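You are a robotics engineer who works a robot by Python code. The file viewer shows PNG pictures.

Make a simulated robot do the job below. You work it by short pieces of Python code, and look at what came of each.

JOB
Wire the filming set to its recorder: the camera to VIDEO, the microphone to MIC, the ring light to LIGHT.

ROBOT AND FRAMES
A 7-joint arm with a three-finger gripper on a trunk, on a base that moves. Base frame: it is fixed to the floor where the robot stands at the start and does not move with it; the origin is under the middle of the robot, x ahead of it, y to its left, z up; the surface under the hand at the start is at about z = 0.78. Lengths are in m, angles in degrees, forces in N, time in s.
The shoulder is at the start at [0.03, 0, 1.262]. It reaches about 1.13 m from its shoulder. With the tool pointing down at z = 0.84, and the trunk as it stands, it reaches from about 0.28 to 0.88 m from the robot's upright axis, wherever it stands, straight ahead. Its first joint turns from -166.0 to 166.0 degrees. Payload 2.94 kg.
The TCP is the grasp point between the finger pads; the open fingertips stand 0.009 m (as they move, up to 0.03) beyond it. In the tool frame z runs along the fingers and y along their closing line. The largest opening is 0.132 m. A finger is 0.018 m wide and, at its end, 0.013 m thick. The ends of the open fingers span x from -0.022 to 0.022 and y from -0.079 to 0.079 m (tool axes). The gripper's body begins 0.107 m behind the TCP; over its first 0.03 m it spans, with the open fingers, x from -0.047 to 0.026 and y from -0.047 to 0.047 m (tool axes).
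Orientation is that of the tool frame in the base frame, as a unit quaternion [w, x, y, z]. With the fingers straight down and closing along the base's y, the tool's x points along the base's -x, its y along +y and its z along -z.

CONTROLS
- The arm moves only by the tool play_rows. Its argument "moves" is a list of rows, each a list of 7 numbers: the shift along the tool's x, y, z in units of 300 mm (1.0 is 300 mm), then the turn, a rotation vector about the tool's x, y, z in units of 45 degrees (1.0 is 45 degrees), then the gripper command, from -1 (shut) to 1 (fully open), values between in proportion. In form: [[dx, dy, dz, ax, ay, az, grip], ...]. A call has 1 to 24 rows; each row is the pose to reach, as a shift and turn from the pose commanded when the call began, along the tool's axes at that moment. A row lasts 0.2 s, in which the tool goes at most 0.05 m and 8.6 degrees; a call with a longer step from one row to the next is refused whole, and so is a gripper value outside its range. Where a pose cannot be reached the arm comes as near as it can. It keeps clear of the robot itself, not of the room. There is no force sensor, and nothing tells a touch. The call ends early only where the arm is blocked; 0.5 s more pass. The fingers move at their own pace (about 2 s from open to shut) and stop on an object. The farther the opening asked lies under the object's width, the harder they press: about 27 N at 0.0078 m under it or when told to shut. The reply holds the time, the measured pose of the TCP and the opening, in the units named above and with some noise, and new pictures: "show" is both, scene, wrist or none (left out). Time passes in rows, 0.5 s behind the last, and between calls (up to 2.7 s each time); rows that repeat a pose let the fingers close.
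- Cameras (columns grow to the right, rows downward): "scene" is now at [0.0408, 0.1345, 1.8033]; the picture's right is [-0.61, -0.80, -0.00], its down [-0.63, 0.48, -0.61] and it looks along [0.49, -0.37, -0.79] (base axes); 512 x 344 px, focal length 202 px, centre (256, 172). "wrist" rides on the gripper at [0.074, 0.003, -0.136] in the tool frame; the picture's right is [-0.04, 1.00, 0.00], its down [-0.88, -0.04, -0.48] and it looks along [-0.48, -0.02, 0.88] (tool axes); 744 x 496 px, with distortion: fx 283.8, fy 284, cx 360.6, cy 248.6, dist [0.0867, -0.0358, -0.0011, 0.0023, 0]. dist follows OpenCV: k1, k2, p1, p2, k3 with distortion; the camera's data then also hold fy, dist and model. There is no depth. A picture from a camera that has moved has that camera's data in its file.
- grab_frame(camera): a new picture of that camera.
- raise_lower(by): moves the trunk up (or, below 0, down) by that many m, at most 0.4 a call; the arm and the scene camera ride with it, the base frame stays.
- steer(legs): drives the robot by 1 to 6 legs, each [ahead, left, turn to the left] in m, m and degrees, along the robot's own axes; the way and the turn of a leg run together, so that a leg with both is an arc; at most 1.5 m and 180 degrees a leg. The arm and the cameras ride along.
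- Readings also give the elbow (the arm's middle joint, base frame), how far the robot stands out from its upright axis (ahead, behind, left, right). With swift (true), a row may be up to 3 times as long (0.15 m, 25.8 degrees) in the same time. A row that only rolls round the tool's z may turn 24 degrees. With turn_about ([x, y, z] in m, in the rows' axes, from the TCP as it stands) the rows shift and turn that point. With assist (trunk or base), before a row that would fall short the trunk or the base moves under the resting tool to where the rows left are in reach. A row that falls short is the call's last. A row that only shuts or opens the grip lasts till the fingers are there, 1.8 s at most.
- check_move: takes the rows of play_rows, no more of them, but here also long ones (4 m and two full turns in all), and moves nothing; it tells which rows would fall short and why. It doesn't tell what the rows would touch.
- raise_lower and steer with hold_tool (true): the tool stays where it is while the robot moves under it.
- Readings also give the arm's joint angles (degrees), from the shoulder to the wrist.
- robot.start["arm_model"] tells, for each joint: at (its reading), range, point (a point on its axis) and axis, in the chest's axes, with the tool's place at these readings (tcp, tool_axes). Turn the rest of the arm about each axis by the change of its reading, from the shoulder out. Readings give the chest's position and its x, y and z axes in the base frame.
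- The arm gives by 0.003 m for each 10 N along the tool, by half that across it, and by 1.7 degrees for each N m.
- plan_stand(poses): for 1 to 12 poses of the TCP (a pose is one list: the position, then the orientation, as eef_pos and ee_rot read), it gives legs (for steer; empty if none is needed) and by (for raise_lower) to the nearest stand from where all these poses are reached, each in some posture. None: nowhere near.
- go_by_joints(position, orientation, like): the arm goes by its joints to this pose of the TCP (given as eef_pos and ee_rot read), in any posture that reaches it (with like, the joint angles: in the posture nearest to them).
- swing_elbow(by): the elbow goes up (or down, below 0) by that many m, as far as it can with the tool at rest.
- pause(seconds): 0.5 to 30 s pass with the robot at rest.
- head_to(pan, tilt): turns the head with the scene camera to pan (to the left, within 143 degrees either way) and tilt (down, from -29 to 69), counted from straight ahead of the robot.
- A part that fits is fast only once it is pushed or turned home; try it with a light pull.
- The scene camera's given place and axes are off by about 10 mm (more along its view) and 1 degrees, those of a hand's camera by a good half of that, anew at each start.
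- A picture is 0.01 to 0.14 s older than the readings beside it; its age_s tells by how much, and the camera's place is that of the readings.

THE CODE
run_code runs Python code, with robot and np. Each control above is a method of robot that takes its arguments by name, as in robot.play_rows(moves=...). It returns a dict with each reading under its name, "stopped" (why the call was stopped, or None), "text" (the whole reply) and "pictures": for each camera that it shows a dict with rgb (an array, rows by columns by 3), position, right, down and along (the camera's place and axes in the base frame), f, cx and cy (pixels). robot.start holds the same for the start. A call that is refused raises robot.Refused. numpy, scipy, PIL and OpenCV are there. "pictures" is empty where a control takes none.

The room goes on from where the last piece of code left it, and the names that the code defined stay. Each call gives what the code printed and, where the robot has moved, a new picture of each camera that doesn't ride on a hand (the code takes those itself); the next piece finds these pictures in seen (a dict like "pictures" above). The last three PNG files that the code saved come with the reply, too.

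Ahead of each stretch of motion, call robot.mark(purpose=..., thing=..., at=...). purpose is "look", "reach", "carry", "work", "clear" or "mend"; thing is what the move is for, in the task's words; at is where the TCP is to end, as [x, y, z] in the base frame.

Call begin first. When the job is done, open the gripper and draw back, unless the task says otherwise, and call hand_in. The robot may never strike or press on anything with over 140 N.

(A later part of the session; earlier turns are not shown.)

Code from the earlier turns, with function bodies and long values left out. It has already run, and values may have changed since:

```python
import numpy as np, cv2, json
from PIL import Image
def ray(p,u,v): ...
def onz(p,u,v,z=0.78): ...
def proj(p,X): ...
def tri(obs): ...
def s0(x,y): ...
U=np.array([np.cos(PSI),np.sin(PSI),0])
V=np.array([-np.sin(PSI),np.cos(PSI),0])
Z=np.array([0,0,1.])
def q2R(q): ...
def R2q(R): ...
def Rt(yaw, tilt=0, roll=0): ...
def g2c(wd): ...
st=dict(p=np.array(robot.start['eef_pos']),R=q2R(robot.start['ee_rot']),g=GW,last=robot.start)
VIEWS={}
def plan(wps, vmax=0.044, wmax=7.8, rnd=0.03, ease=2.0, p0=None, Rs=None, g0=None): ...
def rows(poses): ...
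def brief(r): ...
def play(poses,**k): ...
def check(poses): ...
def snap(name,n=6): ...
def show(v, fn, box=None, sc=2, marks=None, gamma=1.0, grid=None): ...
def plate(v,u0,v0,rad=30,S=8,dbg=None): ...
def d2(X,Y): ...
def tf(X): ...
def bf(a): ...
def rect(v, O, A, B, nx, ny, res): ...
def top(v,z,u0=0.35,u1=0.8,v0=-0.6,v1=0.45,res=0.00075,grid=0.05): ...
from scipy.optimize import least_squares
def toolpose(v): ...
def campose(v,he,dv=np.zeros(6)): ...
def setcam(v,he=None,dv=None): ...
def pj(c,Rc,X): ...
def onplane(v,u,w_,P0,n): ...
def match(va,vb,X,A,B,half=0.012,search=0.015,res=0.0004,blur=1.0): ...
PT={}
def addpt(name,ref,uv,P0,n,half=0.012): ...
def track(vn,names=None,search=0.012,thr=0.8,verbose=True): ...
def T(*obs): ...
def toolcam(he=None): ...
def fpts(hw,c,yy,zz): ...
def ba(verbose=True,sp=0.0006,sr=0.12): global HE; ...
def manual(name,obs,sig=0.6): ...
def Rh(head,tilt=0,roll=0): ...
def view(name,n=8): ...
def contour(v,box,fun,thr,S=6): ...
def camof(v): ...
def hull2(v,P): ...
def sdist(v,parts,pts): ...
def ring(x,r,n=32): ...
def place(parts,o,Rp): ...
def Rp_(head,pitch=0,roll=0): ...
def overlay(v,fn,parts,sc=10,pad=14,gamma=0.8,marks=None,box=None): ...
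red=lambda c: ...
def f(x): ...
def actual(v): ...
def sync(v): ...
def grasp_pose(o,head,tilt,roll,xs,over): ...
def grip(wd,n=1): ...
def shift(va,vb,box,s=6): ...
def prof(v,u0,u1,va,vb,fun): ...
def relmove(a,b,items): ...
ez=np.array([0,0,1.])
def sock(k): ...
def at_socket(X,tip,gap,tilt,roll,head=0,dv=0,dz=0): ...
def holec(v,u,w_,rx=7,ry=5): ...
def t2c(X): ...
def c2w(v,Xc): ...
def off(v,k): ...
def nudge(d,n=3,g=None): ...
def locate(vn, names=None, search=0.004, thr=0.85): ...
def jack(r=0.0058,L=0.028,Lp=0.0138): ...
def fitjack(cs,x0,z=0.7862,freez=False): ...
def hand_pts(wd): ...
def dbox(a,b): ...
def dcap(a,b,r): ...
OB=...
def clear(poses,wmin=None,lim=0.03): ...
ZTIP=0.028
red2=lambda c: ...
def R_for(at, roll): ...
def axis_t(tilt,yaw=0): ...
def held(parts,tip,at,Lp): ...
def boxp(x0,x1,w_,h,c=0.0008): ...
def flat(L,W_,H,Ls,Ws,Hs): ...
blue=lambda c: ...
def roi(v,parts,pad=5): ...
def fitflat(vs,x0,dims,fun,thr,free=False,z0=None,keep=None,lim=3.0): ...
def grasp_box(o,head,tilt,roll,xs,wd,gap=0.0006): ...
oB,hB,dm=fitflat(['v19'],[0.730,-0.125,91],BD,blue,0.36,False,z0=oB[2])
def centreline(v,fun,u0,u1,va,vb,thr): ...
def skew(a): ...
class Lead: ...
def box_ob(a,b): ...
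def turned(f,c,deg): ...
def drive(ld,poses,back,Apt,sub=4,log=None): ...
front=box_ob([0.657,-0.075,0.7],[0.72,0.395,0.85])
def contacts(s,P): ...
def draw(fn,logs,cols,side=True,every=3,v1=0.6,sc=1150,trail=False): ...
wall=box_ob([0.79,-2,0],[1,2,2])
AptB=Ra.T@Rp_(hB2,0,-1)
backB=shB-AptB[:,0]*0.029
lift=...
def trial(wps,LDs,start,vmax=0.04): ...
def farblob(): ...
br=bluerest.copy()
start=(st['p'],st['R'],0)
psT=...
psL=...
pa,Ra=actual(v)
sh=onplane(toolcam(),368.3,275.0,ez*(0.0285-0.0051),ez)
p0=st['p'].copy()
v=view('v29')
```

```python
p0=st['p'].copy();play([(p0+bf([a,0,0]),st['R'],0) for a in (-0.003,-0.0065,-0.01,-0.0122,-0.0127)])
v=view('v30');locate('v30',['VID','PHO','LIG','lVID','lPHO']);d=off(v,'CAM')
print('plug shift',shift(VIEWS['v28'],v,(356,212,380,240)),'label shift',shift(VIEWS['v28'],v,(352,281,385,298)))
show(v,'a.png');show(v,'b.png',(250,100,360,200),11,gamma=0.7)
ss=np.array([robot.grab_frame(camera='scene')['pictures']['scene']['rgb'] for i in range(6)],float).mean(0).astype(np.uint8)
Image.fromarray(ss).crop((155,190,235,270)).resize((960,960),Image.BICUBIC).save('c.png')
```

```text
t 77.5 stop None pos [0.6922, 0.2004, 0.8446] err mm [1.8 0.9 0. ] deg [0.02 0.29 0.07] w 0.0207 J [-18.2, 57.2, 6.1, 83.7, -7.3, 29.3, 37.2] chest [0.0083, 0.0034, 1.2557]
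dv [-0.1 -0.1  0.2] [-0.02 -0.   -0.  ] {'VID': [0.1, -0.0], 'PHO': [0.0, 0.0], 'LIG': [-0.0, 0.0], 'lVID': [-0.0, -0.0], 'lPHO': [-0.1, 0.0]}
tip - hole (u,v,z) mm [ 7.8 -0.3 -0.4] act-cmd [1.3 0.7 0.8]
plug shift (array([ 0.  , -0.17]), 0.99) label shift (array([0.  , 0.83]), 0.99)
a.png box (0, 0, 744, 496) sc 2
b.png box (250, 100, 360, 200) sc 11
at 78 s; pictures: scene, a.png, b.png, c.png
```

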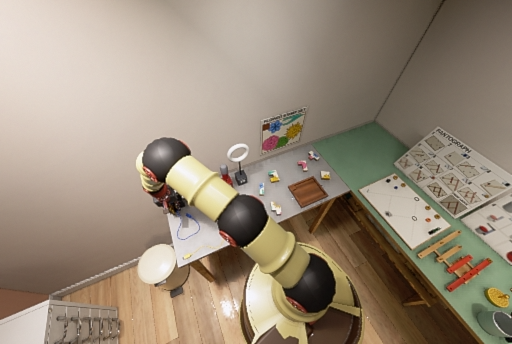

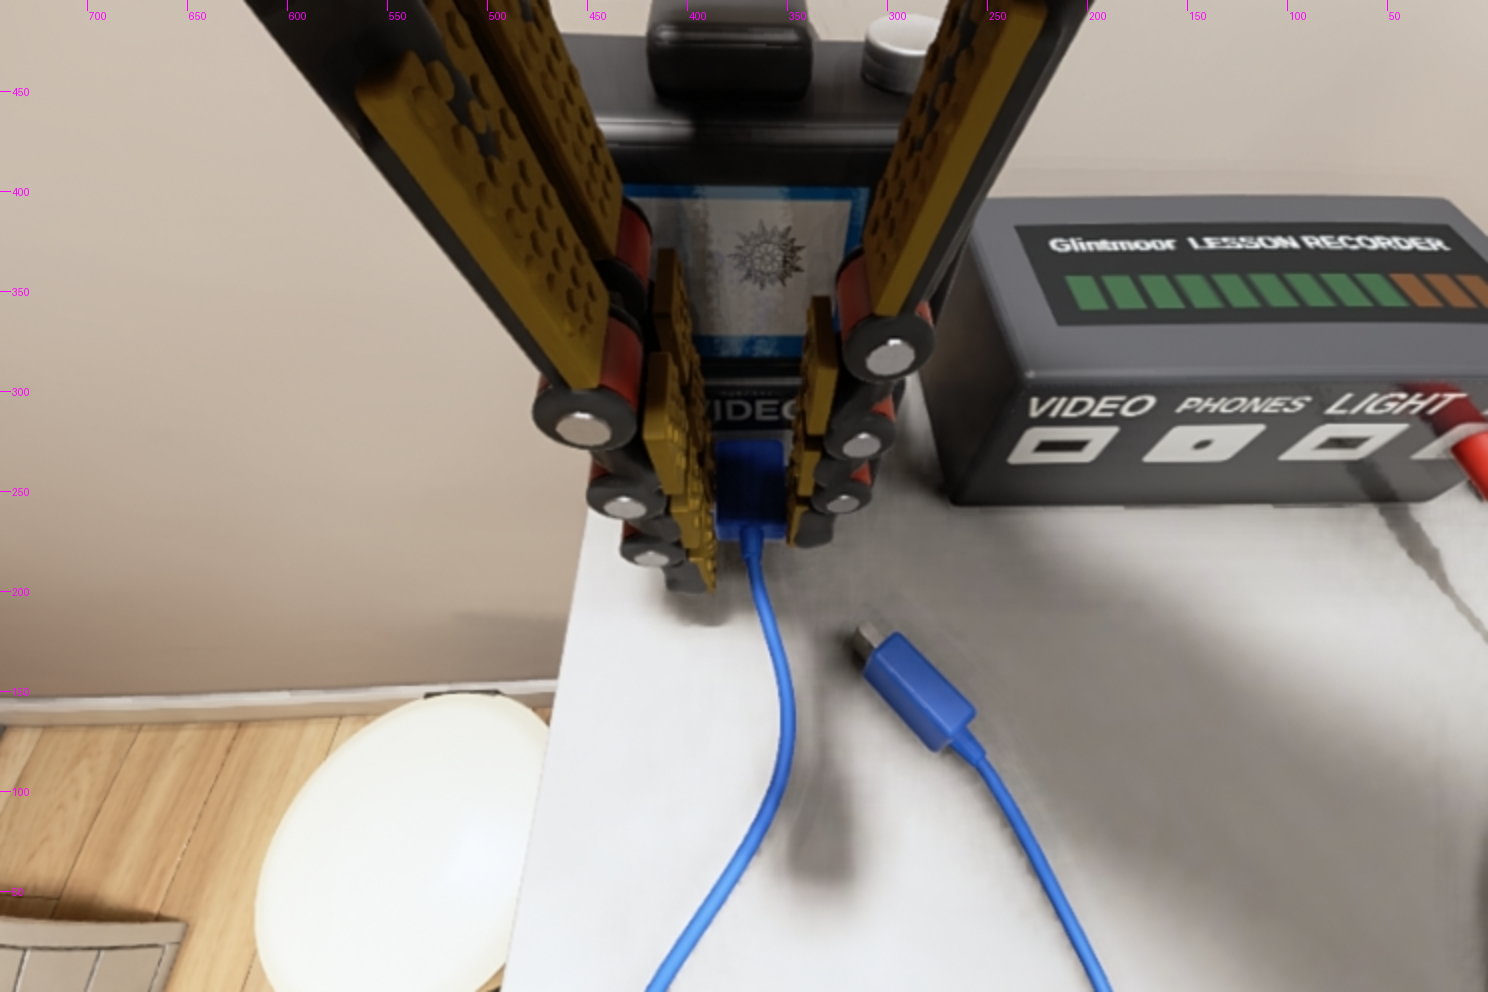

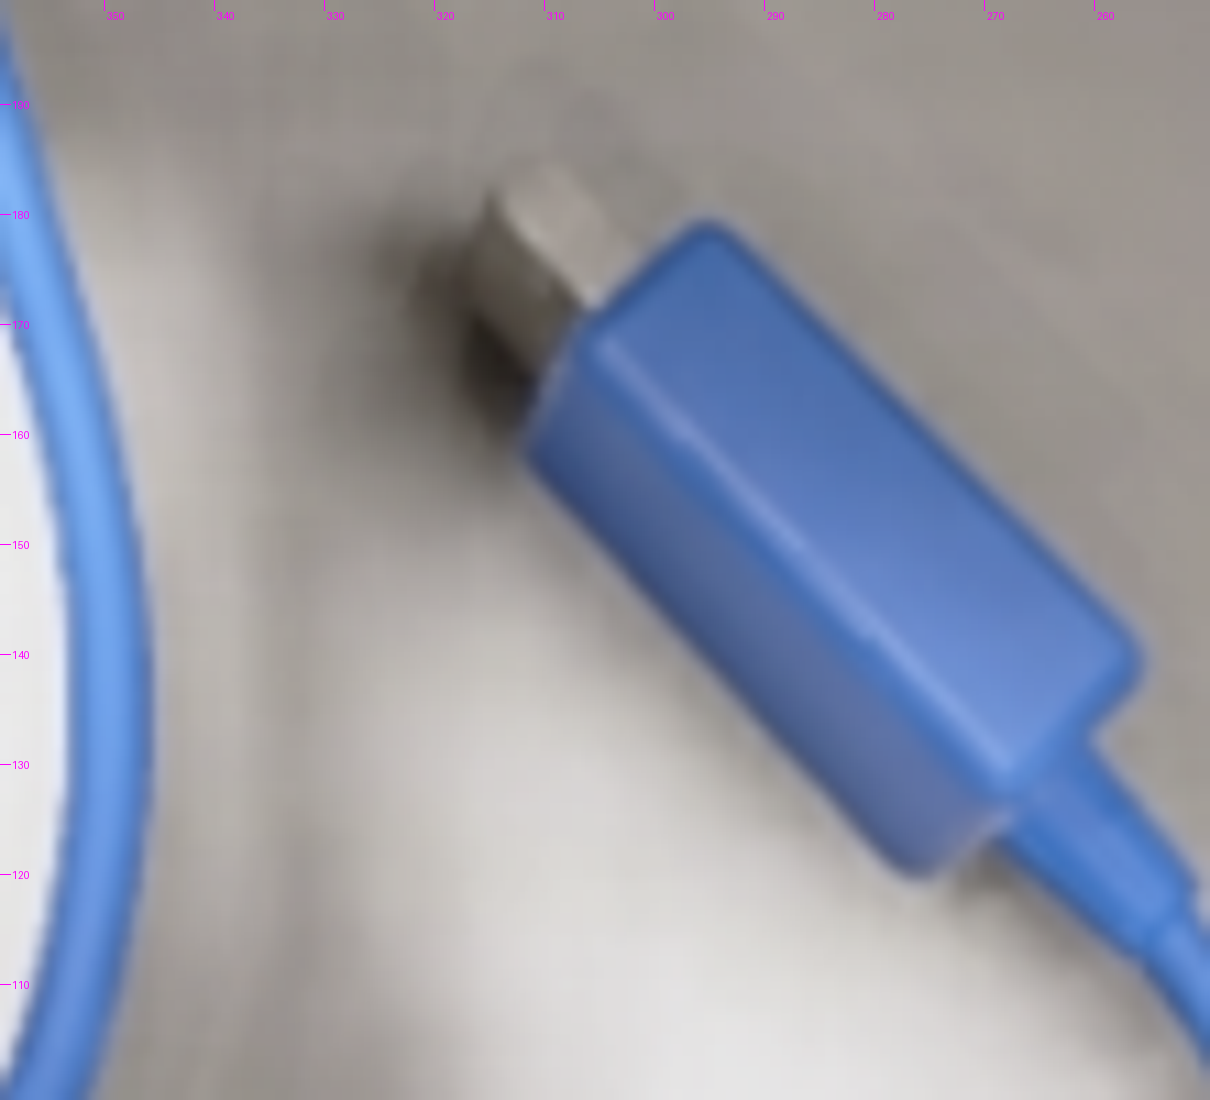

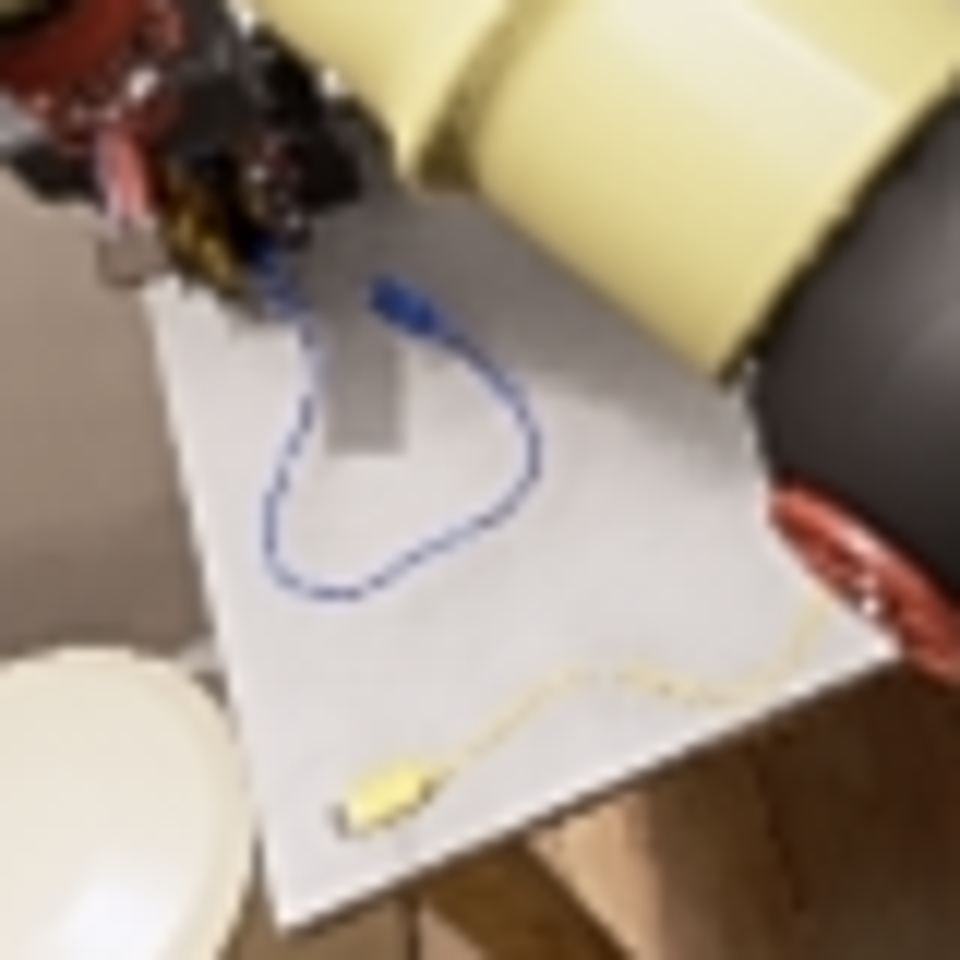

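```python
v=VIEWS['v30'];BD=[0.0293,0.0208,0.0102,0.0082,0.0139,0.0045]
def fit6(vs,x0,dims,fun,thr,sig,keep=None,lim=3.0):
    # x: u,v,z of the shoulder, heading, pitch, roll (deg); sig: how well each is known
    x=np.array(x0,float);x00=x.copy();sig=np.array(sig);sc=np.array([.001,.001,.001,1,1,1])
    mk=lambda x:place(flat(*dims),bf(x[:3]),Rp_(*x[3:]))
    for it in range(3):
        cs={}
        for k in vs:
            parts=mk(x);c=contour(VIEWS[k],roi(VIEWS[k],parts[:1],8),fun,thr);c=c[abs(sdist(VIEWS[k],parts[:1],c))<lim*(3,1.5,1)[it]];c=c[sdist(VIEWS[k],parts[1:2],c)>2]
            if keep and k in keep: c=c[keep[k](c)]
            cs[k]=c
        f=lambda y:np.concatenate([sdist(VIEWS[k],mk(x00+y*sc)[:1],c)/np.sqrt(len(c)/20)/0.4 for k,c in cs.items()]+[y*sc/sig])
        s=least_squares(f,(x-x00)/sc+1e-3,loss='soft_l1',jac=lambda y:np.stack([(f(y+e*0.02)-f(y-e*0.02))/0.04 for e in np.eye(6)],1));x=x00+s.x*sc
    print('pose',x,'cost',round(s.cost,1));return x
A=tf(onz(v,300,174,0.80));B=tf(onz(v,262,133,0.80));hd=np.degrees(np.arctan2(A[1]-B[1],A[0]-B[0]));print(A,B,hd)
xF=fit6(['v30'],[A[0],A[1],0.7904,hd,0,90],BD,blue,0.36,[.01,.01,.001,10,4,10])
overlay(v,'a.png',place(flat(*BD),bf(xF[:3]),Rp_(*xF[3:])),sc=8)
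# the model again, started from a slightly swung lead, to see which way it rolls
import itertools
out=[]
for (lam,mp,mu),(du,dv_) in itertools.product([(0.135,0.6,1.0),(0.12,0.35,1.2)],[(0,0),(-0.015,0.02),(0.015,0.02)]):
    ld=Lead(br,hB,-90,lam,mp,mu,(0.029,0.02,0.0105,0.009),obst=[wall,front],N=18);sh=bf([du,dv_,0])
    e=(psT[-1][0]+sh,psT[-1][1],0);drive(ld,lift+[start]+psT[::2]+[e]*3,backB,AptB,sub=2);lg=[]
    pl=[e]+[(a+sh*max(0,1-max(0,i-1)/5),b,c) for i,(a,b,c) in enumerate(psL)]+[(psL[-1][0]+0.016*U,psL[-1][1],0)]
    drive(ld,pl,backB,AptB,sub=3,log=lg);print(lam,mu,du,dv_,ld.far(),ld.J[-8:,2].round(3));out.append(lg)
draw('b.png',out,['blue','green','magenta','orange','cyan','black'],side=False)
```

```text
[0.5996 0.3105 0.8   ] [0.5775 0.2936 0.8   ] 37.37613601953979
pose [ 0.6001  0.3112  0.7906 38.7218 -0.5885 92.4372] cost 2.7
a.png box (234, 97, 332, 199) sc 8
0.135 1.0 0 0 (array([0.535, 0.254, 0.785]), array([14., -1.,  1.])) [0.784 0.783 0.782 0.782 0.782 0.783 0.784 0.785]
0.135 1.0 -0.015 0.02 (array([0.532, 0.256, 0.79 ]), array([32.,  2., 84.])) [0.824 0.818 0.806 0.794 0.785 0.781 0.785 0.79 ]
0.135 1.0 0.015 0.02 (array([0.56 , 0.257, 0.79 ]), array([36.,  2., 84.])) [0.82  0.814 0.803 0.792 0.784 0.781 0.786 0.79 ]
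0.12 1.2 0 0 (array([0.536, 0.251, 0.785]), array([21., -1.,  1.])) [0.783 0.782 0.782 0.782 0.782 0.783 0.784 0.785]
0.12 1.2 -0.015 0.02 (array([0.528, 0.261, 0.785]), array([21., -1.,  1.])) [0.783 0.782 0.782 0.782 0.782 0.783 0.784 0.785]
0.12 1.2 0.015 0.02 (array([0.552, 0.265, 0.785]), array([36., -1.,  2.])) [0.783 0.783 0.782 0.782 0.782 0.783 0.784 0.785]
at 78 s; pictures: a.png, b.png
```

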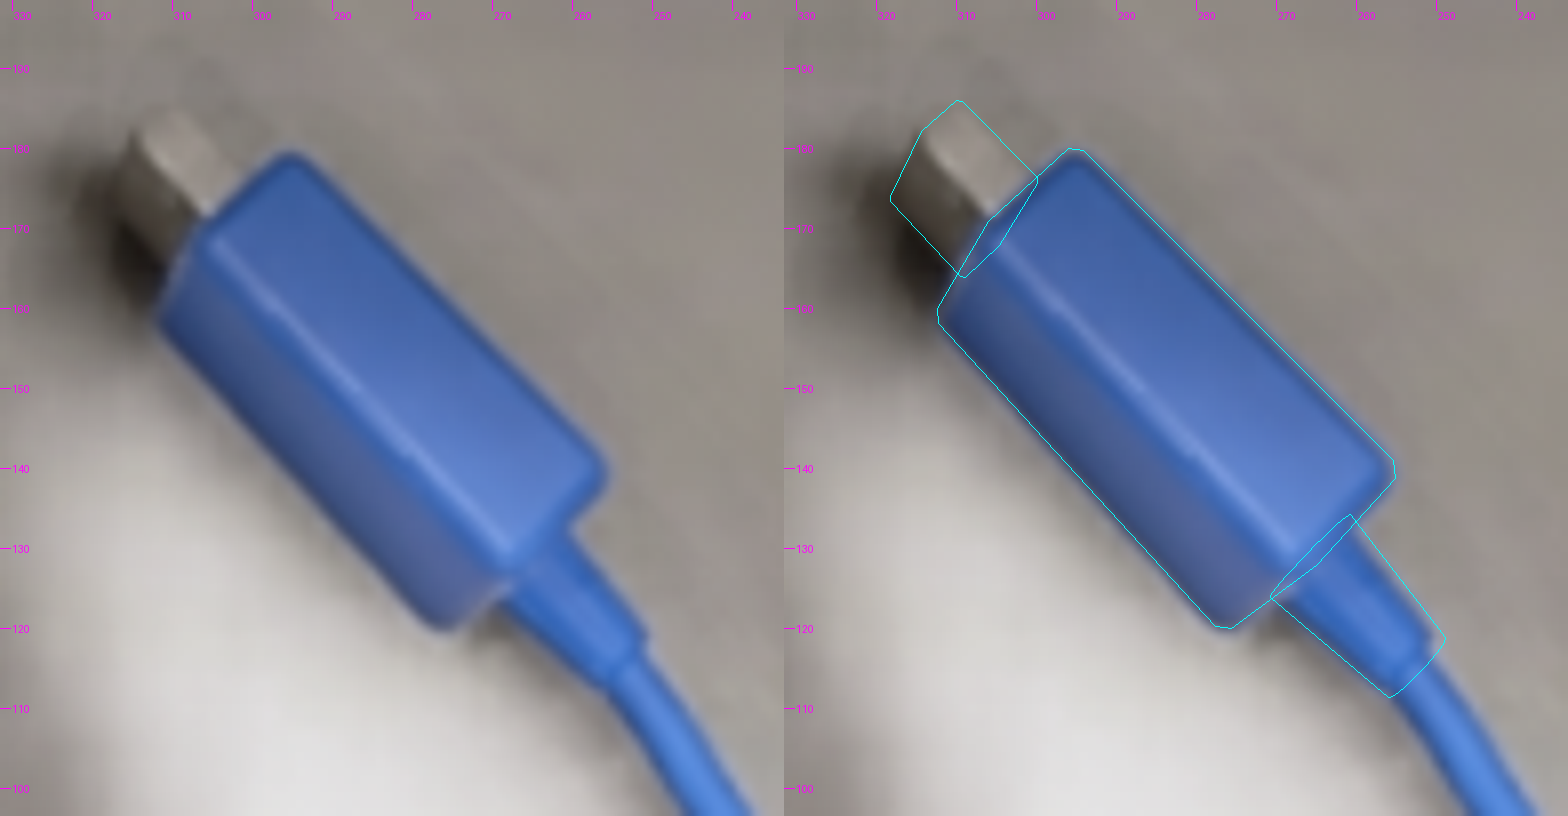

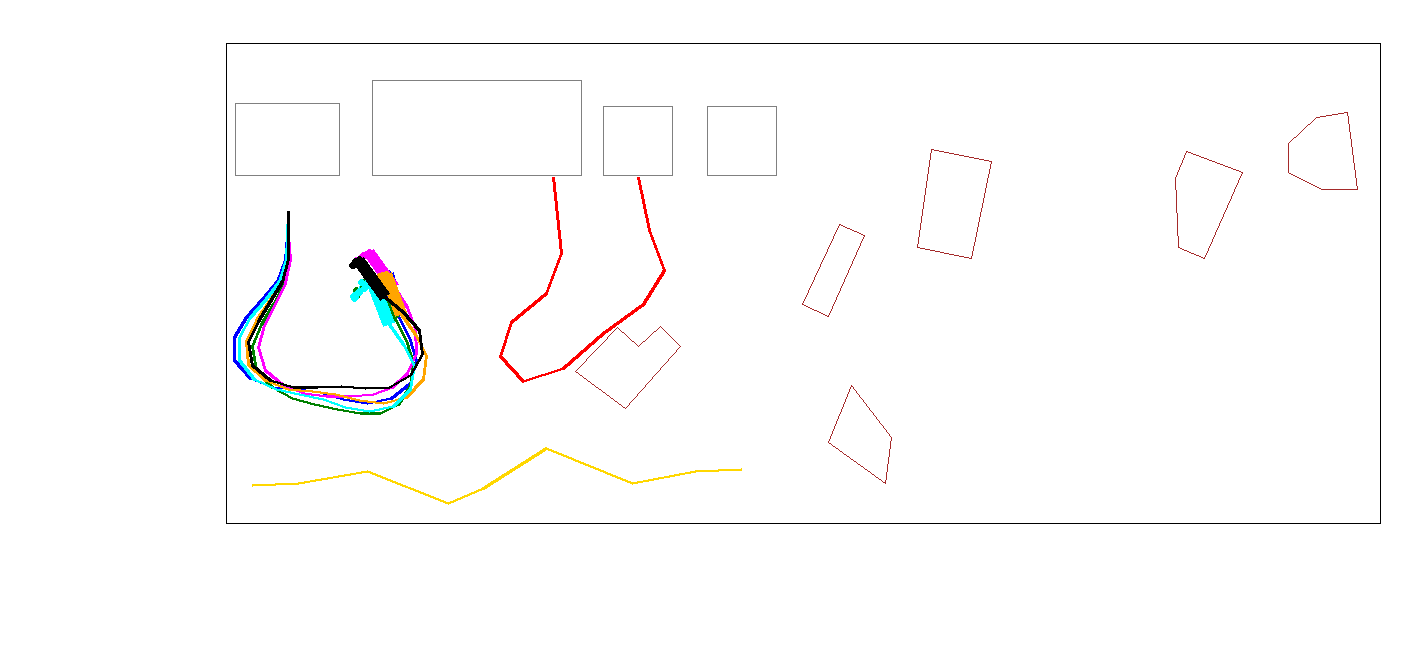

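```python
OB['blueC']=dbox([0.62,0.339,0.813],[0.657,0.361,0.825]);OB['blueCc']=dcap([0.62,0.35,0.819],[0.55,0.343,0.808],0.004)
oF=bf(xF[:3]);hF=xF[3];aF=Rp_(hF)[:,0];nF=Rp_(hF)[:,1]
Rn=Rh(hF,3,0);cF=oF-aF*0.0225
def tipat(c,z,R_): return np.array([c[0],c[1],z])-R_[:,2]*ZTIP
pre=tipat(cF+nF*0.004,0.826,Rn)
ps=plan([(st['p']+0.02*Z-0.004*U,st['R'],0.036),(bf([0.603,0.322,0.875]),Rh(18,4,0),0.036),(pre,Rn,0.036)],vmax=0.022,wmax=6,rnd=0.012);ps=[(a,b,0.036) for a,b,c in ps]
clear(ps,0.036);print(len(ps))
robot.mark(purpose='clear',thing='blue plug in the camera',at=list(map(float,st['p']+0.02*Z)))
grip(0.036)
robot.mark(purpose='reach',thing='blue camera lead, second plug',at=list(map(float,pre)))
play(ps)
v=view('v31');locate('v31',['VID','PHO','lVID','lPHO','lCAM']);show(v,'a.png')
```

```text
clear {'camb': (0.0043, 0), 'cam': (0.0103, 0), 'camh': (0.0128, 0), 'blueC': (0.0061, 0), 'blueCc': (0.0126, 9)}
10
t 78.5 stop None pos [0.69, 0.1995, 0.8449] err mm [-0.4  0.   0.3] deg [0.02 0.29 0.07] w 0.0359 J [-18.2, 57.1, 6.2, 83.7, -7.5, 29.3, 37.4] chest [0.0078, 0.004, 1.2554]
t 81.0 stop None pos [0.6305, 0.1624, 0.8535] err mm [-0.9  1.  -0.5] deg [ 0.01  0.06 -0.07] w 0.0359 J [-14.8, 49.4, 10.3, 94.3, 1.8, 22.7, -12.4] chest [0.0071, 0.0029, 1.2554]
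dv [ 1.2 -0.3  0.8] [-0.03 -0.05  0.01] {'VID': [-0.1, 0.0], 'PHO': [0.1, 0.1], 'lCAM': [-0.0, -0.0], 'lVID': [-0.0, 0.0], 'lPHO': [-0.1, -0.0]}
a.png box (0, 0, 744, 496) sc 2
at 81 s; pictures: scene, a.png
```

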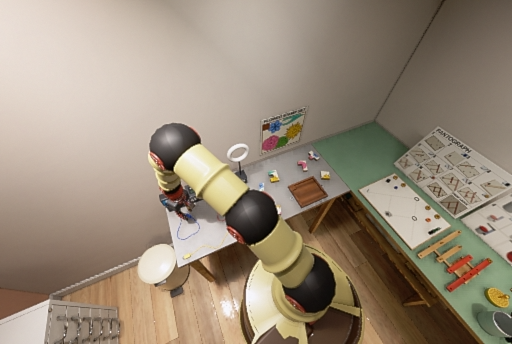

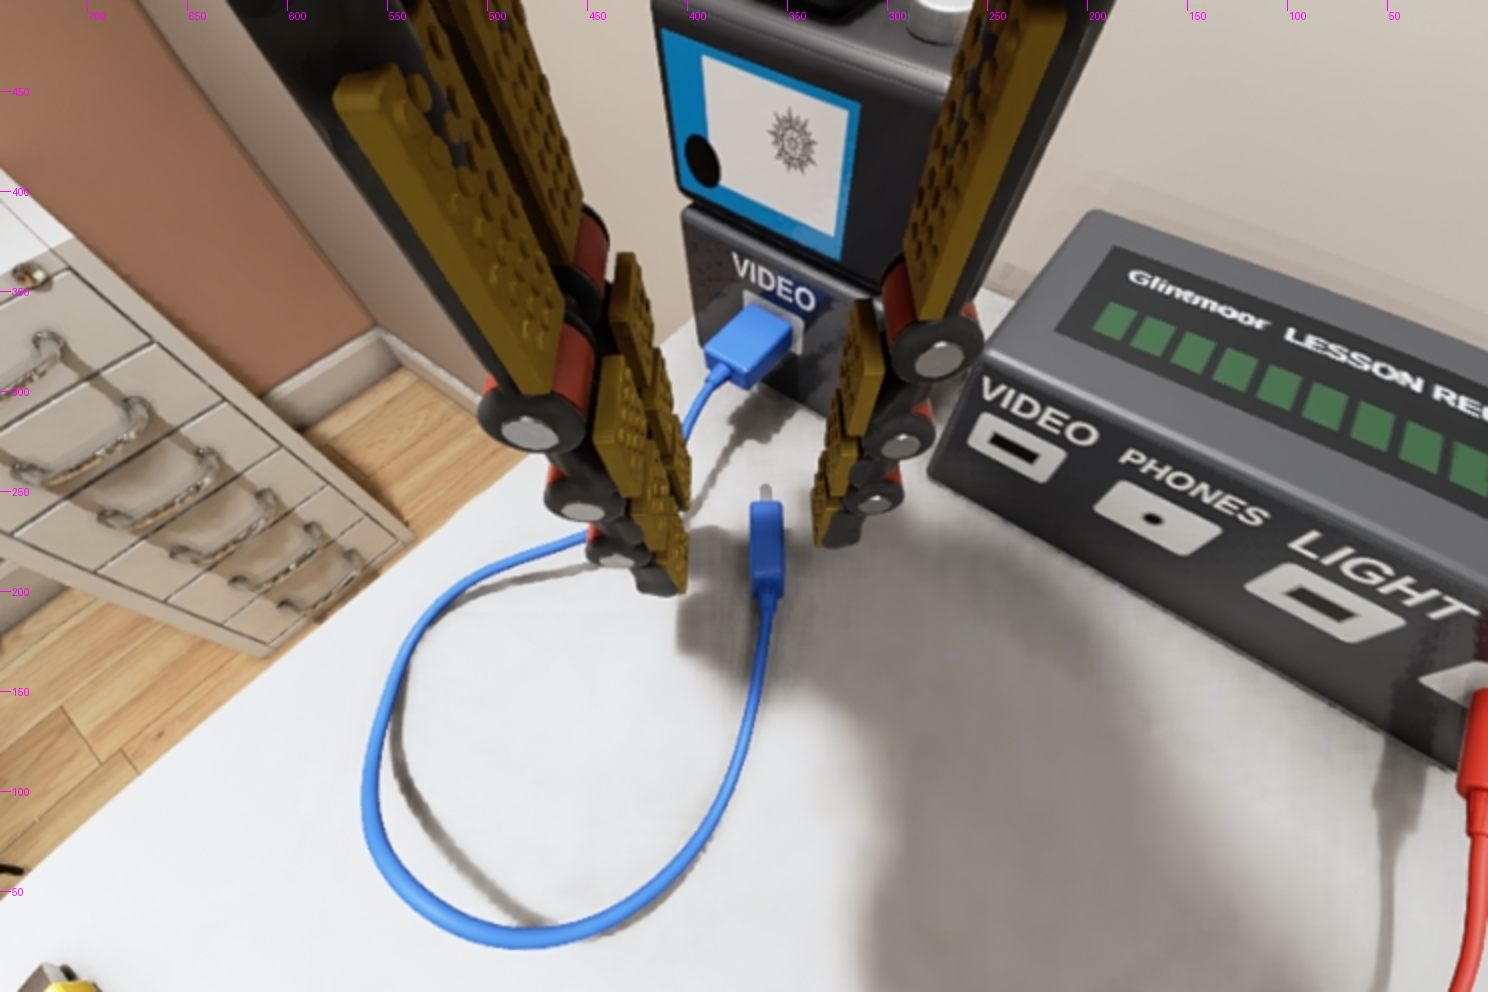

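```python
v=VIEWS['v31'];a30=VIEWS['v30']
def rowc(v,row,u0,u1):
    g=np.clip(blue(v['rgb'][row,u0:u1].astype(np.float32))-0.12,0,None);return (g*np.arange(u0,u1)).sum()/g.sum()
c31=np.array([(rowc(v,r_,345,470),r_) for r_ in range(40,190,2)])
for r_ in (110,90,70,50,30,8):
    u_=rowc(a30,r_,170,262);zs=np.arange(0.775,0.83,0.0005);q=np.array([proj(v,onz(a30,u_,r_,z))[0] for z in zs]);e=np.abs(np.interp(q[:,1],c31[:,1],c31[:,0])-q[:,0])
    print(r_,tf(onz(a30,u_,r_,zs[e.argmin()])),e.min().round(2))
xF=fit6(['v30','v31'],xF,BD,blue,0.36,[.01,.01,.002,10,4,10]);overlay(v,'a.png',place(flat(*BD),bf(xF[:3]),Rp_(*xF[3:])),sc=8)
xC=fit6(['v31'],[*tf(PT['CAM']['X']),0,0,0],BD,blue,0.36,[.003,.0004,.0004,2,2,2],keep={'v31':lambda c:c[:,1]<325});overlay(v,'b.png',place(flat(*BD),bf(xC[:3]),Rp_(*xC[3:]))[:2],sc=10);print(tf(PT['CAM']['X']))
print('act-cmd',tf(actual(v)[0]-st['p'])*1e3)
```

```text
110 [0.5678 0.2865 0.7905] 0.13
90 [0.5588 0.2816 0.7885] 0.06
70 [0.5501 0.2772 0.7855] 0.15
50 [0.5418 0.2734 0.7825] 0.01
30 [0.5338 0.2702 0.781 ] 0.0
8 [0.5255 0.2677 0.781 ] 0.19
pose [ 0.6     0.3112  0.7901 39.1215 -0.6845 93.827 ] cost 21.6
a.png box (336, 173, 382, 267) sc 8
pose [ 0.6558  0.3493  0.8189  0.3648 -0.286   2.1466] cost 14.4
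b.png box (332, 286, 405, 357) sc 10
[0.656  0.3498 0.819 ]
act-cmd [-0.2623  1.0615  0.3218]
at 81 s; pictures: a.png, b.png
```

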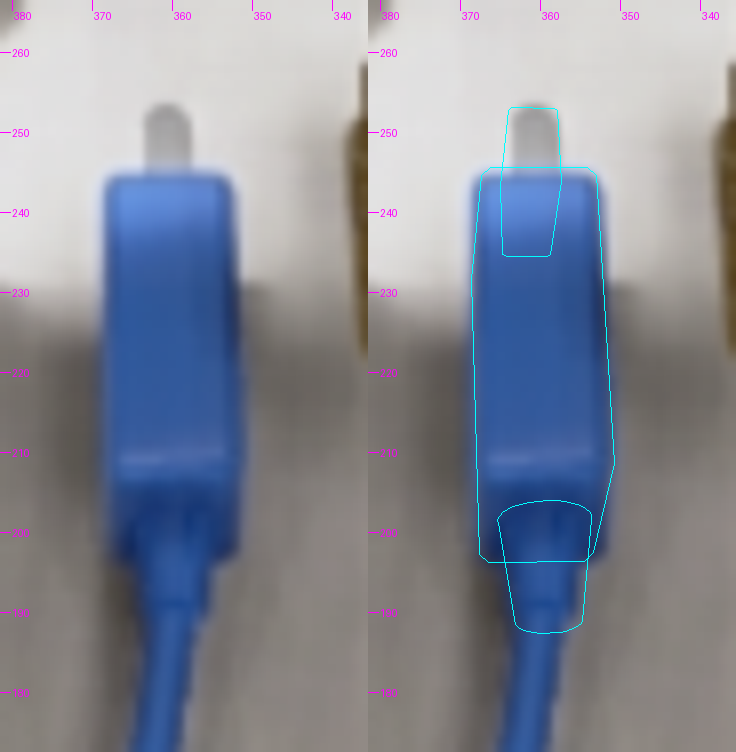

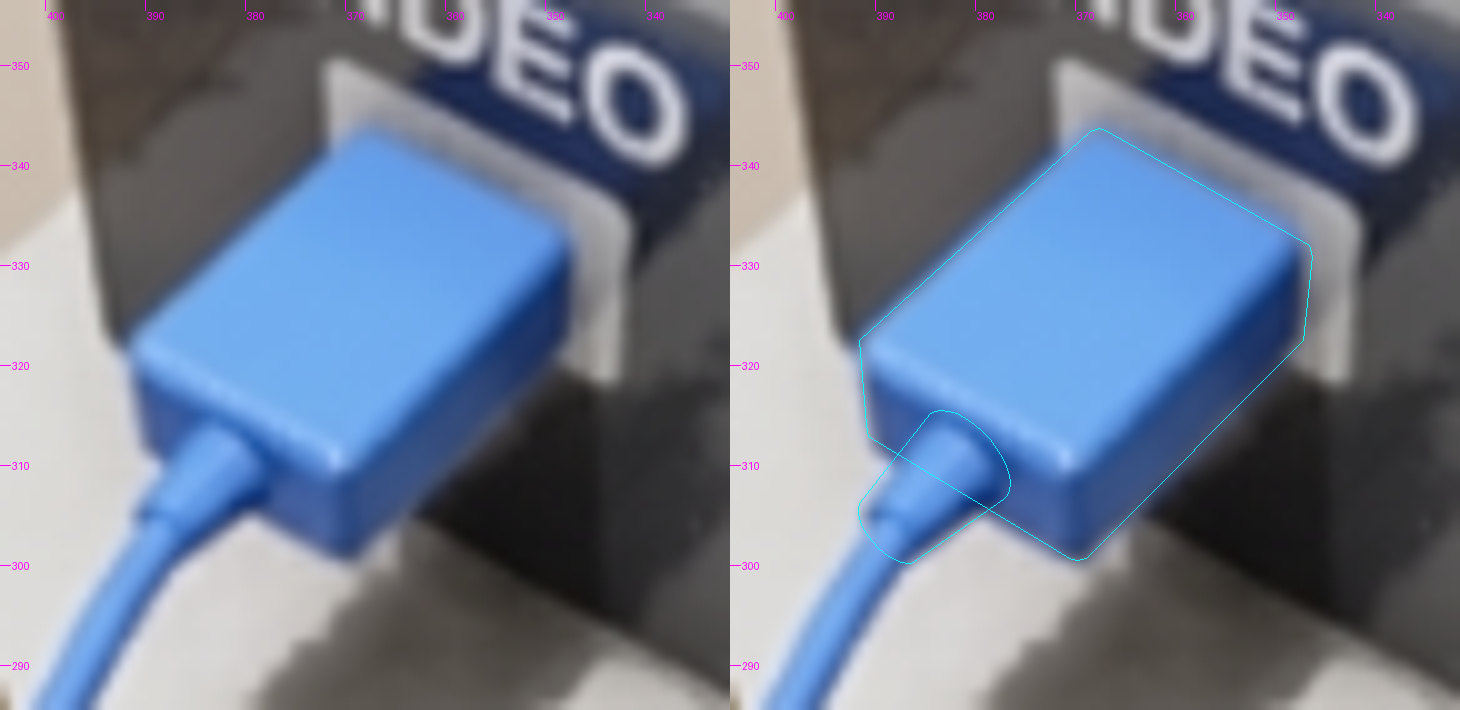

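```python
oF=bf(xF[:3]);hF=xF[3];aF=Rp_(hF)[:,0];nF=Rp_(hF)[:,1];Rn=Rh(hF,3,0);cF=oF-aF*0.0225-bf([-0.0003,0.001,0])
WD=0.028
def padat(n,z): return (tipat(cF+nF*(n+WD/2),z-0.0008,Rn),Rn,WD)
ps=plan([padat(-0.009,0.808),padat(-0.0085,0.7965)],vmax=0.011,rnd=0.004,ease=1.5);ps=[(a,b,WD) for a,b,c in ps]
ps+=[padat(-0.0055,0.7965),padat(-0.002,0.7983),padat(0.002,0.7997),padat(0.0055,0.80),padat(0.008,0.7997)]
clear(ps);print(len(ps))
robot.mark(purpose='mend',thing='blue plug standing on its side, tipped flat',at=list(map(float,ps[-1][0])))
play(ps)
v=view('v32');locate('v32',['VID','PHO','lVID','lPHO','lCAM']);show(v,'a.png');show(v,'b.png',(320,170,420,300),8,gamma=0.7)
```

```text
clear {'table': (0.0145, 4), 'blueCc': (-0.0026, 8)}
10
t 83.2 stop None pos [0.6234, 0.1781, 0.8267] err mm [-0.1  1.7 -0.2] deg [-0.12  0.03  0.  ] w 0.0281 J [-16.3, 51.6, 11.4, 93.0, 1.5, 20.8, -11.1] chest [0.0071, 0.0032, 1.2554]
dv [ 0.5 -0.1  0.4] [-0.01 -0.02  0.  ] {'VID': [-0.1, 0.0], 'PHO': [0.1, 0.1], 'lCAM': [-0.0, -0.0], 'lVID': [0.0, 0.0], 'lPHO': [-0.1, -0.0]}
a.png box (0, 0, 744, 496) sc 2
b.png box (320, 170, 420, 300) sc 8
at 85 s; pictures: scene, a.png, b.png
```

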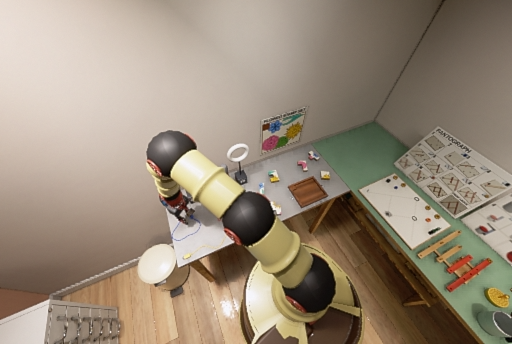

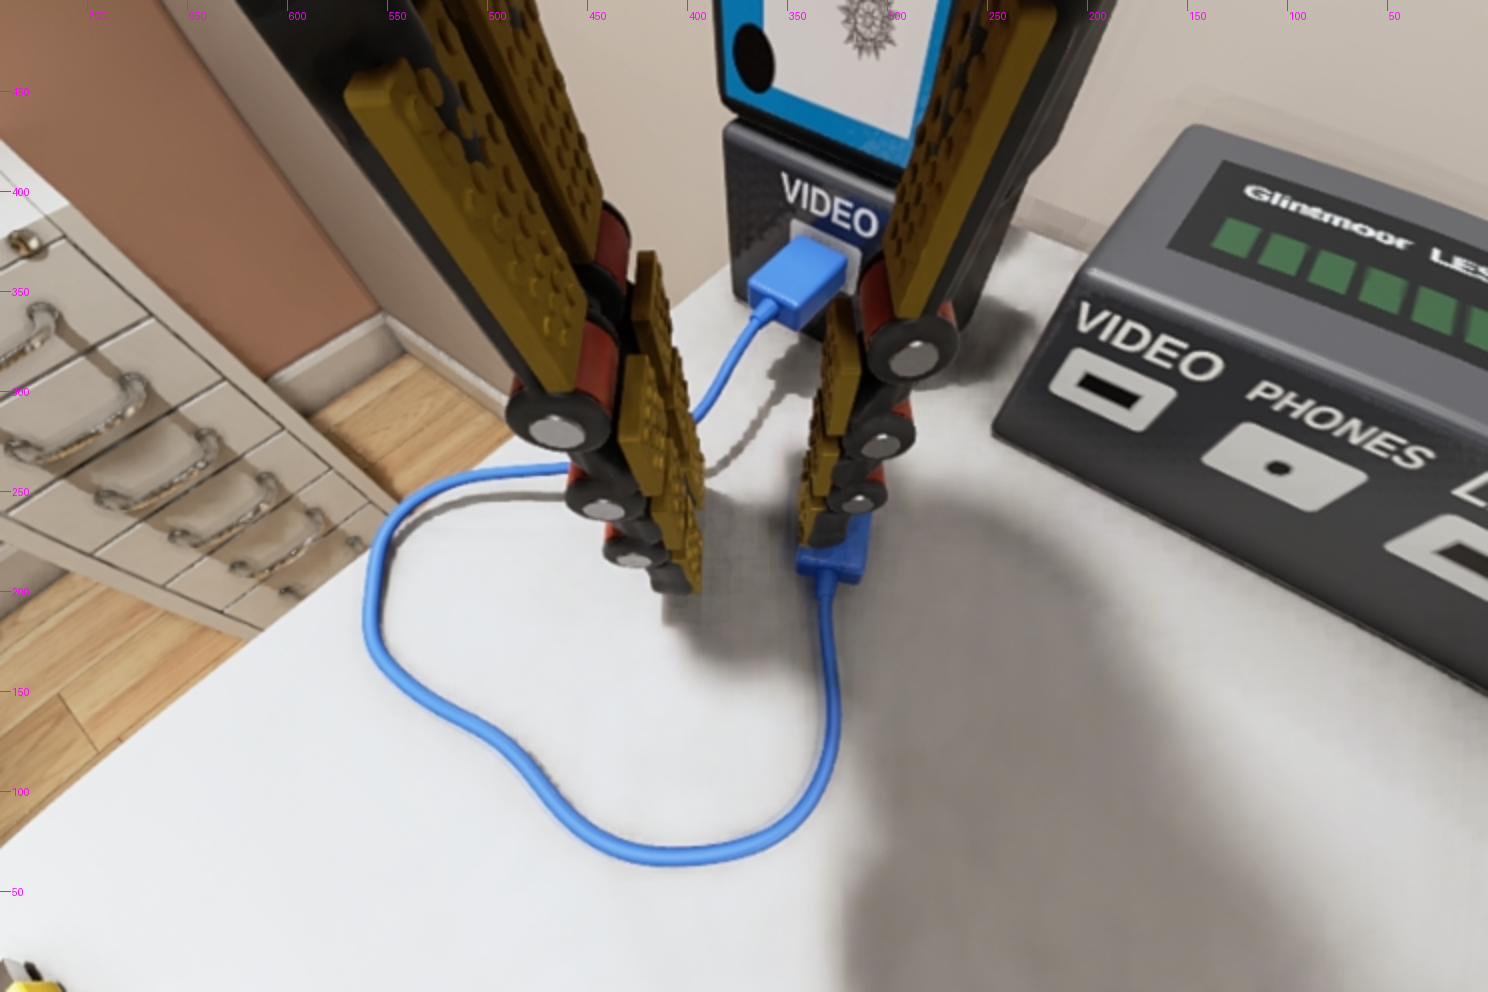

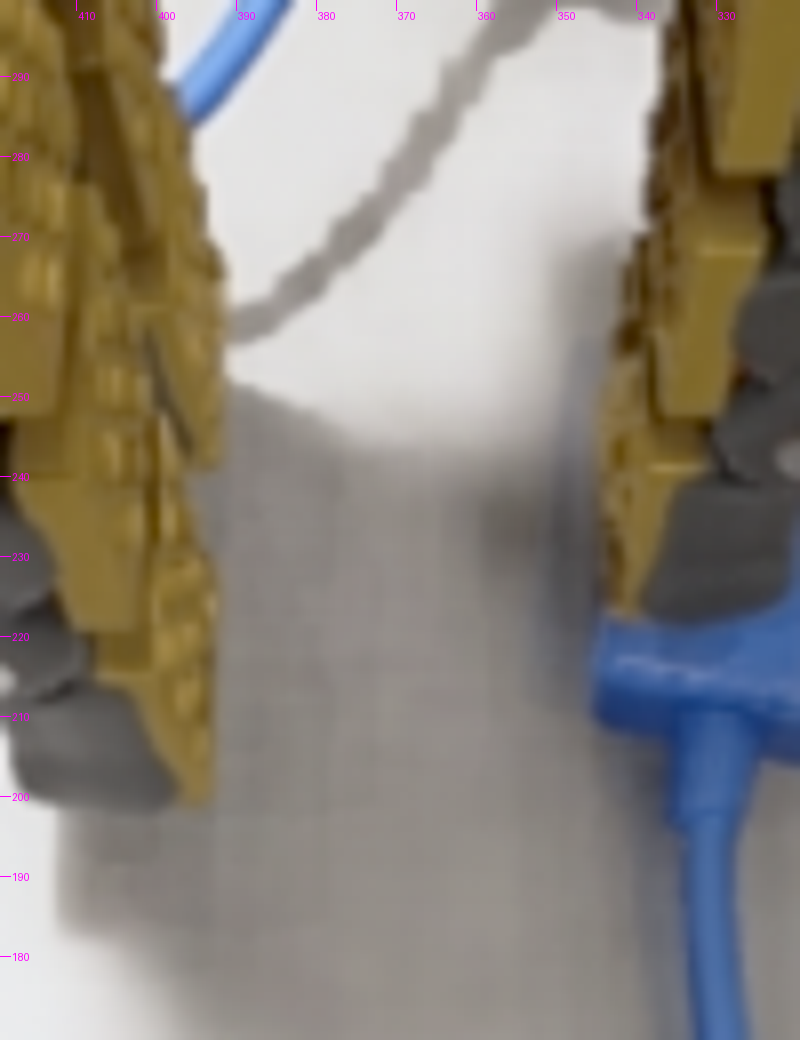

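```python
v=view('v32');locate('v32',['VID','PHO','lVID','lPHO','lCAM'])
A=tf(onz(v,330,210,0.785));print(A)
def rowc2(v,row): return rowc(v,row,320,345)
x0=[A[0]+0.029*np.cos(np.radians(29)),A[1]+0.029*np.sin(np.radians(29)),0.785,29,0,0]
xF=fit6(['v32'],x0,BD,blue,0.36,[.01,.01,.0002,10,0.3,0.3],keep={'v32':lambda c:(c[:,1]<219)|((c[:,0]<313)&(c[:,1]<236))},lim=2.0)
overlay(v,'a.png',place(flat(*BD),bf(xF[:3]),Rp_(*xF[3:])),sc=9)
```

```text
dv [ 0.5 -0.1  0.4] [-0.01 -0.02  0.  ] {'VID': [-0.1, 0.0], 'PHO': [0.1, 0.1], 'lCAM': [-0.1, -0.0], 'lVID': [0.0, 0.0], 'lPHO': [-0.1, -0.0]}
[0.5746 0.2885 0.785 ]
pose [ 0.6006  0.3003  0.785  25.6253  0.0392 -0.011 ] cost 7.3
a.png box (292, 178, 360, 276) sc 9
at 85 s; pictures: a.png
```

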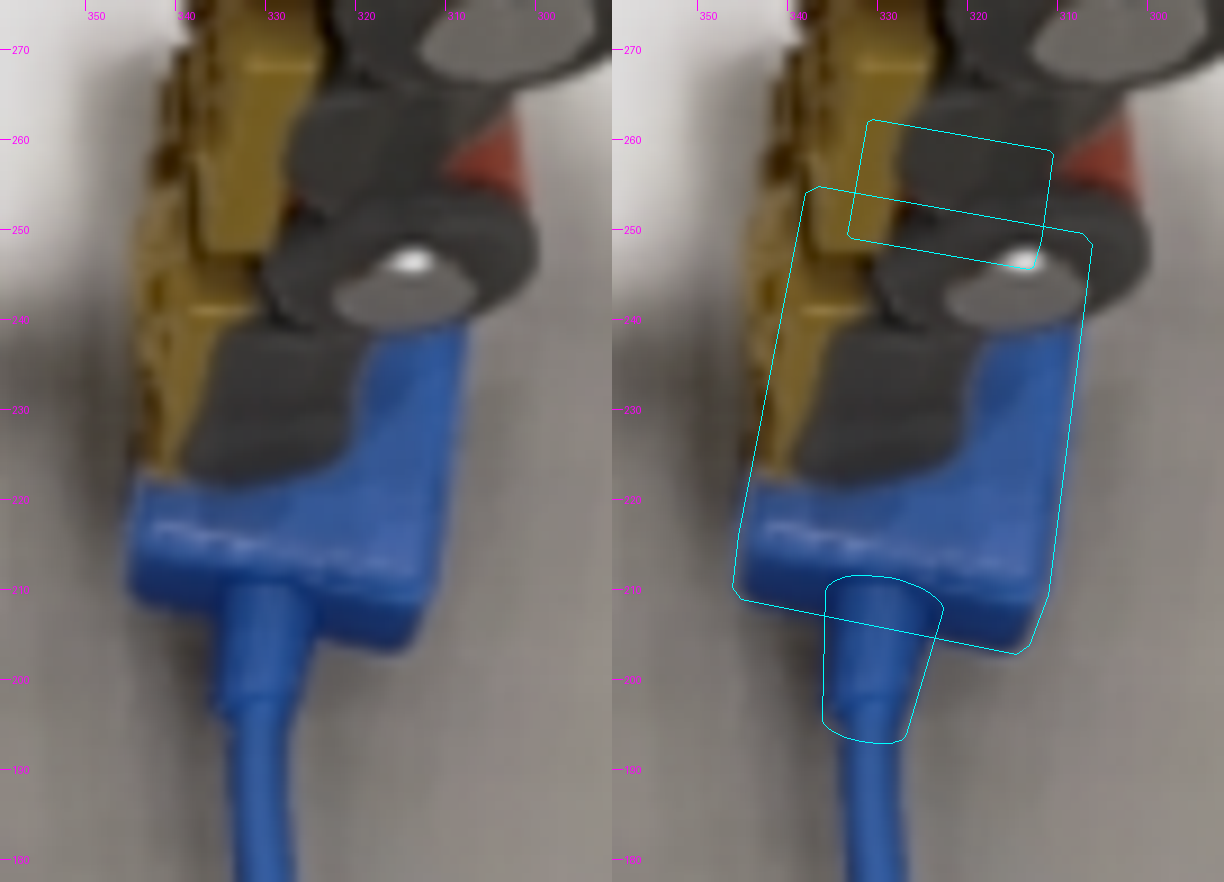

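```python
oF=bf(xF[:3]);hF=xF[3]
pg,Rg=grasp_box(oF,hF,3,0,0.0245,0.028,0.0008);print(tf(pg),Rg.T@(oF-pg));clear([(pg,Rg,0.028)])
pc=pg+bf([0.0002,-0.0008,-0.0006])
ps=plan([(pc+0.0155*Z,Rg,WD),(pc,Rg,WD)],vmax=0.008,wmax=4.5,rnd=0.002,ease=1.5);print(len(ps));clear(ps)
robot.mark(purpose='reach',thing='blue camera lead, second plug',at=list(map(float,pg)))
play(ps)
v=view('v33');locate('v33',['VID','PHO','LIG','lVID','lPHO','lCAM']);pa,Ra=actual(v);print('act-goal',tf(pa-pg)*1e3)
xF=fit6(['v33'],xF,BD,blue,0.36,[.01,.01,.0001,10,0.1,0.1]);oF=bf(xF[:3]);print('in tool',Ra.T@(oF-pa))
overlay(v,'b.png',place(flat(*BD),oF,Rp_(*xF[3:])),box=(330,190,410,300),sc=8,gamma=0.7)
```

```text
[0.5773 0.2891 0.8099] [-0.0245 -0.      0.0263]
clear {'table': (0.0008, 0), 'blueCc': (0.014, 0)}
7
clear {'table': (0.0002, 6), 'blueCc': (-0.0033, 0)}
t 86.5 stop None pos [0.6267, 0.1535, 0.8116] err mm [-0.9  2.5  2.3] deg [-0.1  -0.01  0.13] w 0.0281 J [-14.3, 52.8, 12.3, 92.2, -0.3, 19.4, 1.8] chest [0.0068, 0.0027, 1.2555]
dv [-0.  -1.1 -0.1] [-0.03  0.01 -0.06] {'PHO': [0.1, 0.1], 'LIG': [-0.1, 0.0], 'lCAM': [-0.1, -0.0], 'lPHO': [-0.0, -0.1]}
act-goal [-0.6202 -0.031   1.5955]
pose [ 0.6011  0.3003  0.785  25.2242  0.0491 -0.0125] cost 19.6
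in tool [-0.0254 -0.0003  0.0279]
b.png box (330, 190, 410, 300) sc 8
at 86 s; pictures: scene, b.png
```

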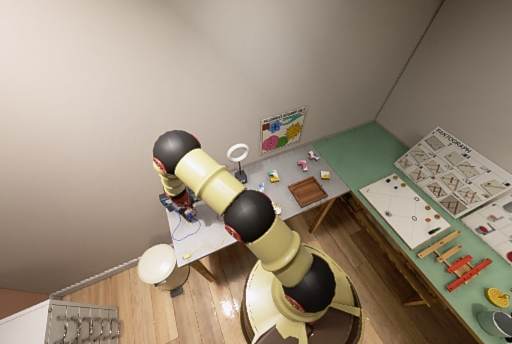

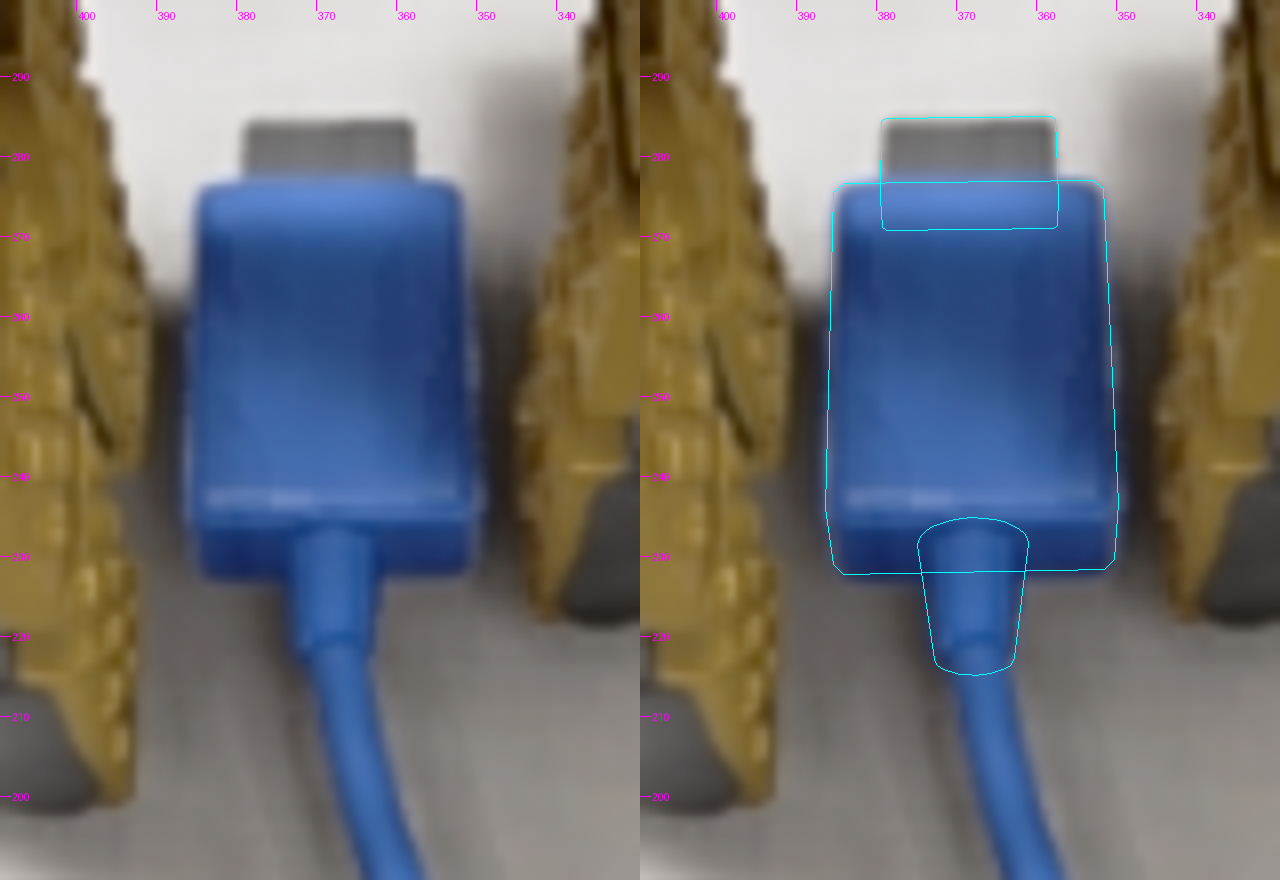

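```python
grip(0.0)
v=view('v34');print('w',v['w'],shift(VIEWS['v33'],v,(354,268,383,289)),shift(VIEWS['v33'],v,(356,212,380,242)))
pa,Ra=actual(VIEWS['v33']);AptB=Ra.T@Rp_(25.6)
AptB=Rh(0,3,0).T@Rp_(0);tipB=np.array([-0.0254,0,0.0274])+AptB[:,0]*0.0082
Rv=Rp_(0)@AptB.T;pv=PT['VID']['X']-0.007*U-Rv@tipB-0.0008*Z-0.0008*V
if 0.019<v['w']<0.023:
    ps=plan([(st['p']+0.022*Z+0.004*U-0.006*V,Rh(22,3,0),0),(pv-0.014*U+0.002*Z+0.003*V,Rh(2,3,0),0),(pv,Rv,0)],vmax=0.016,wmax=6,rnd=0.008);clear(ps,0.021);print(len(ps))
    robot.mark(purpose='carry',thing='blue camera lead, plug to VIDEO',at=list(map(float,pv)))
    play(ps)
    v=view('v35');locate('v35',['PHO','LIG','lPHO','lLIG','lCAM','lMIC','lOUT']);show(v,'a.png');show(v,'b.png',(342,220,396,305),14,gamma=0.6,marks=[proj(v,PT['VID']['X'])[0]])
```

```text
t 87.4 stop None pos [0.6268, 0.1537, 0.8111] err mm [-0.8  2.7  1.8] deg [-0.1  -0.01  0.  ] w 0.0213 J [-14.3, 52.9, 12.3, 92.2, -0.3, 19.4, 1.8] chest [0.0072, 0.0028, 1.2554]
w 0.0213 (array([0.17, 0.  ]), 0.99) (array([ 0.  , -0.33]), 0.97)
clear {'rec': (0.0182, 7), 'cam': (0.0294, 7), 'table': (0.0038, 0), 'blueCc': (0.0196, 0)}
8
t 89.5 stop None pos [0.653, 0.1067, 0.8436] err mm [-1.8  1.3 -0.5] deg [-0.01  0.    0.37] w 0.0208 J [-10.2, 50.6, 11.3, 91.3, -3.1, 23.8, 25.7] chest [0.0074, 0.0024, 1.2554]
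dv [-0.5 -1.5  1.4] [-0.04 -0.06 -0.12] {'LIG': [2.0, 0.5], 'lCAM': [-0.0, -0.0], 'lLIG': [-0.4, -0.1], 'lMIC': [-0.4, -0.2]}
a.png box (0, 0, 744, 496) sc 2
b.png box (342, 220, 396, 305) sc 14
at 89 s; pictures: scene, a.png, b.png
```

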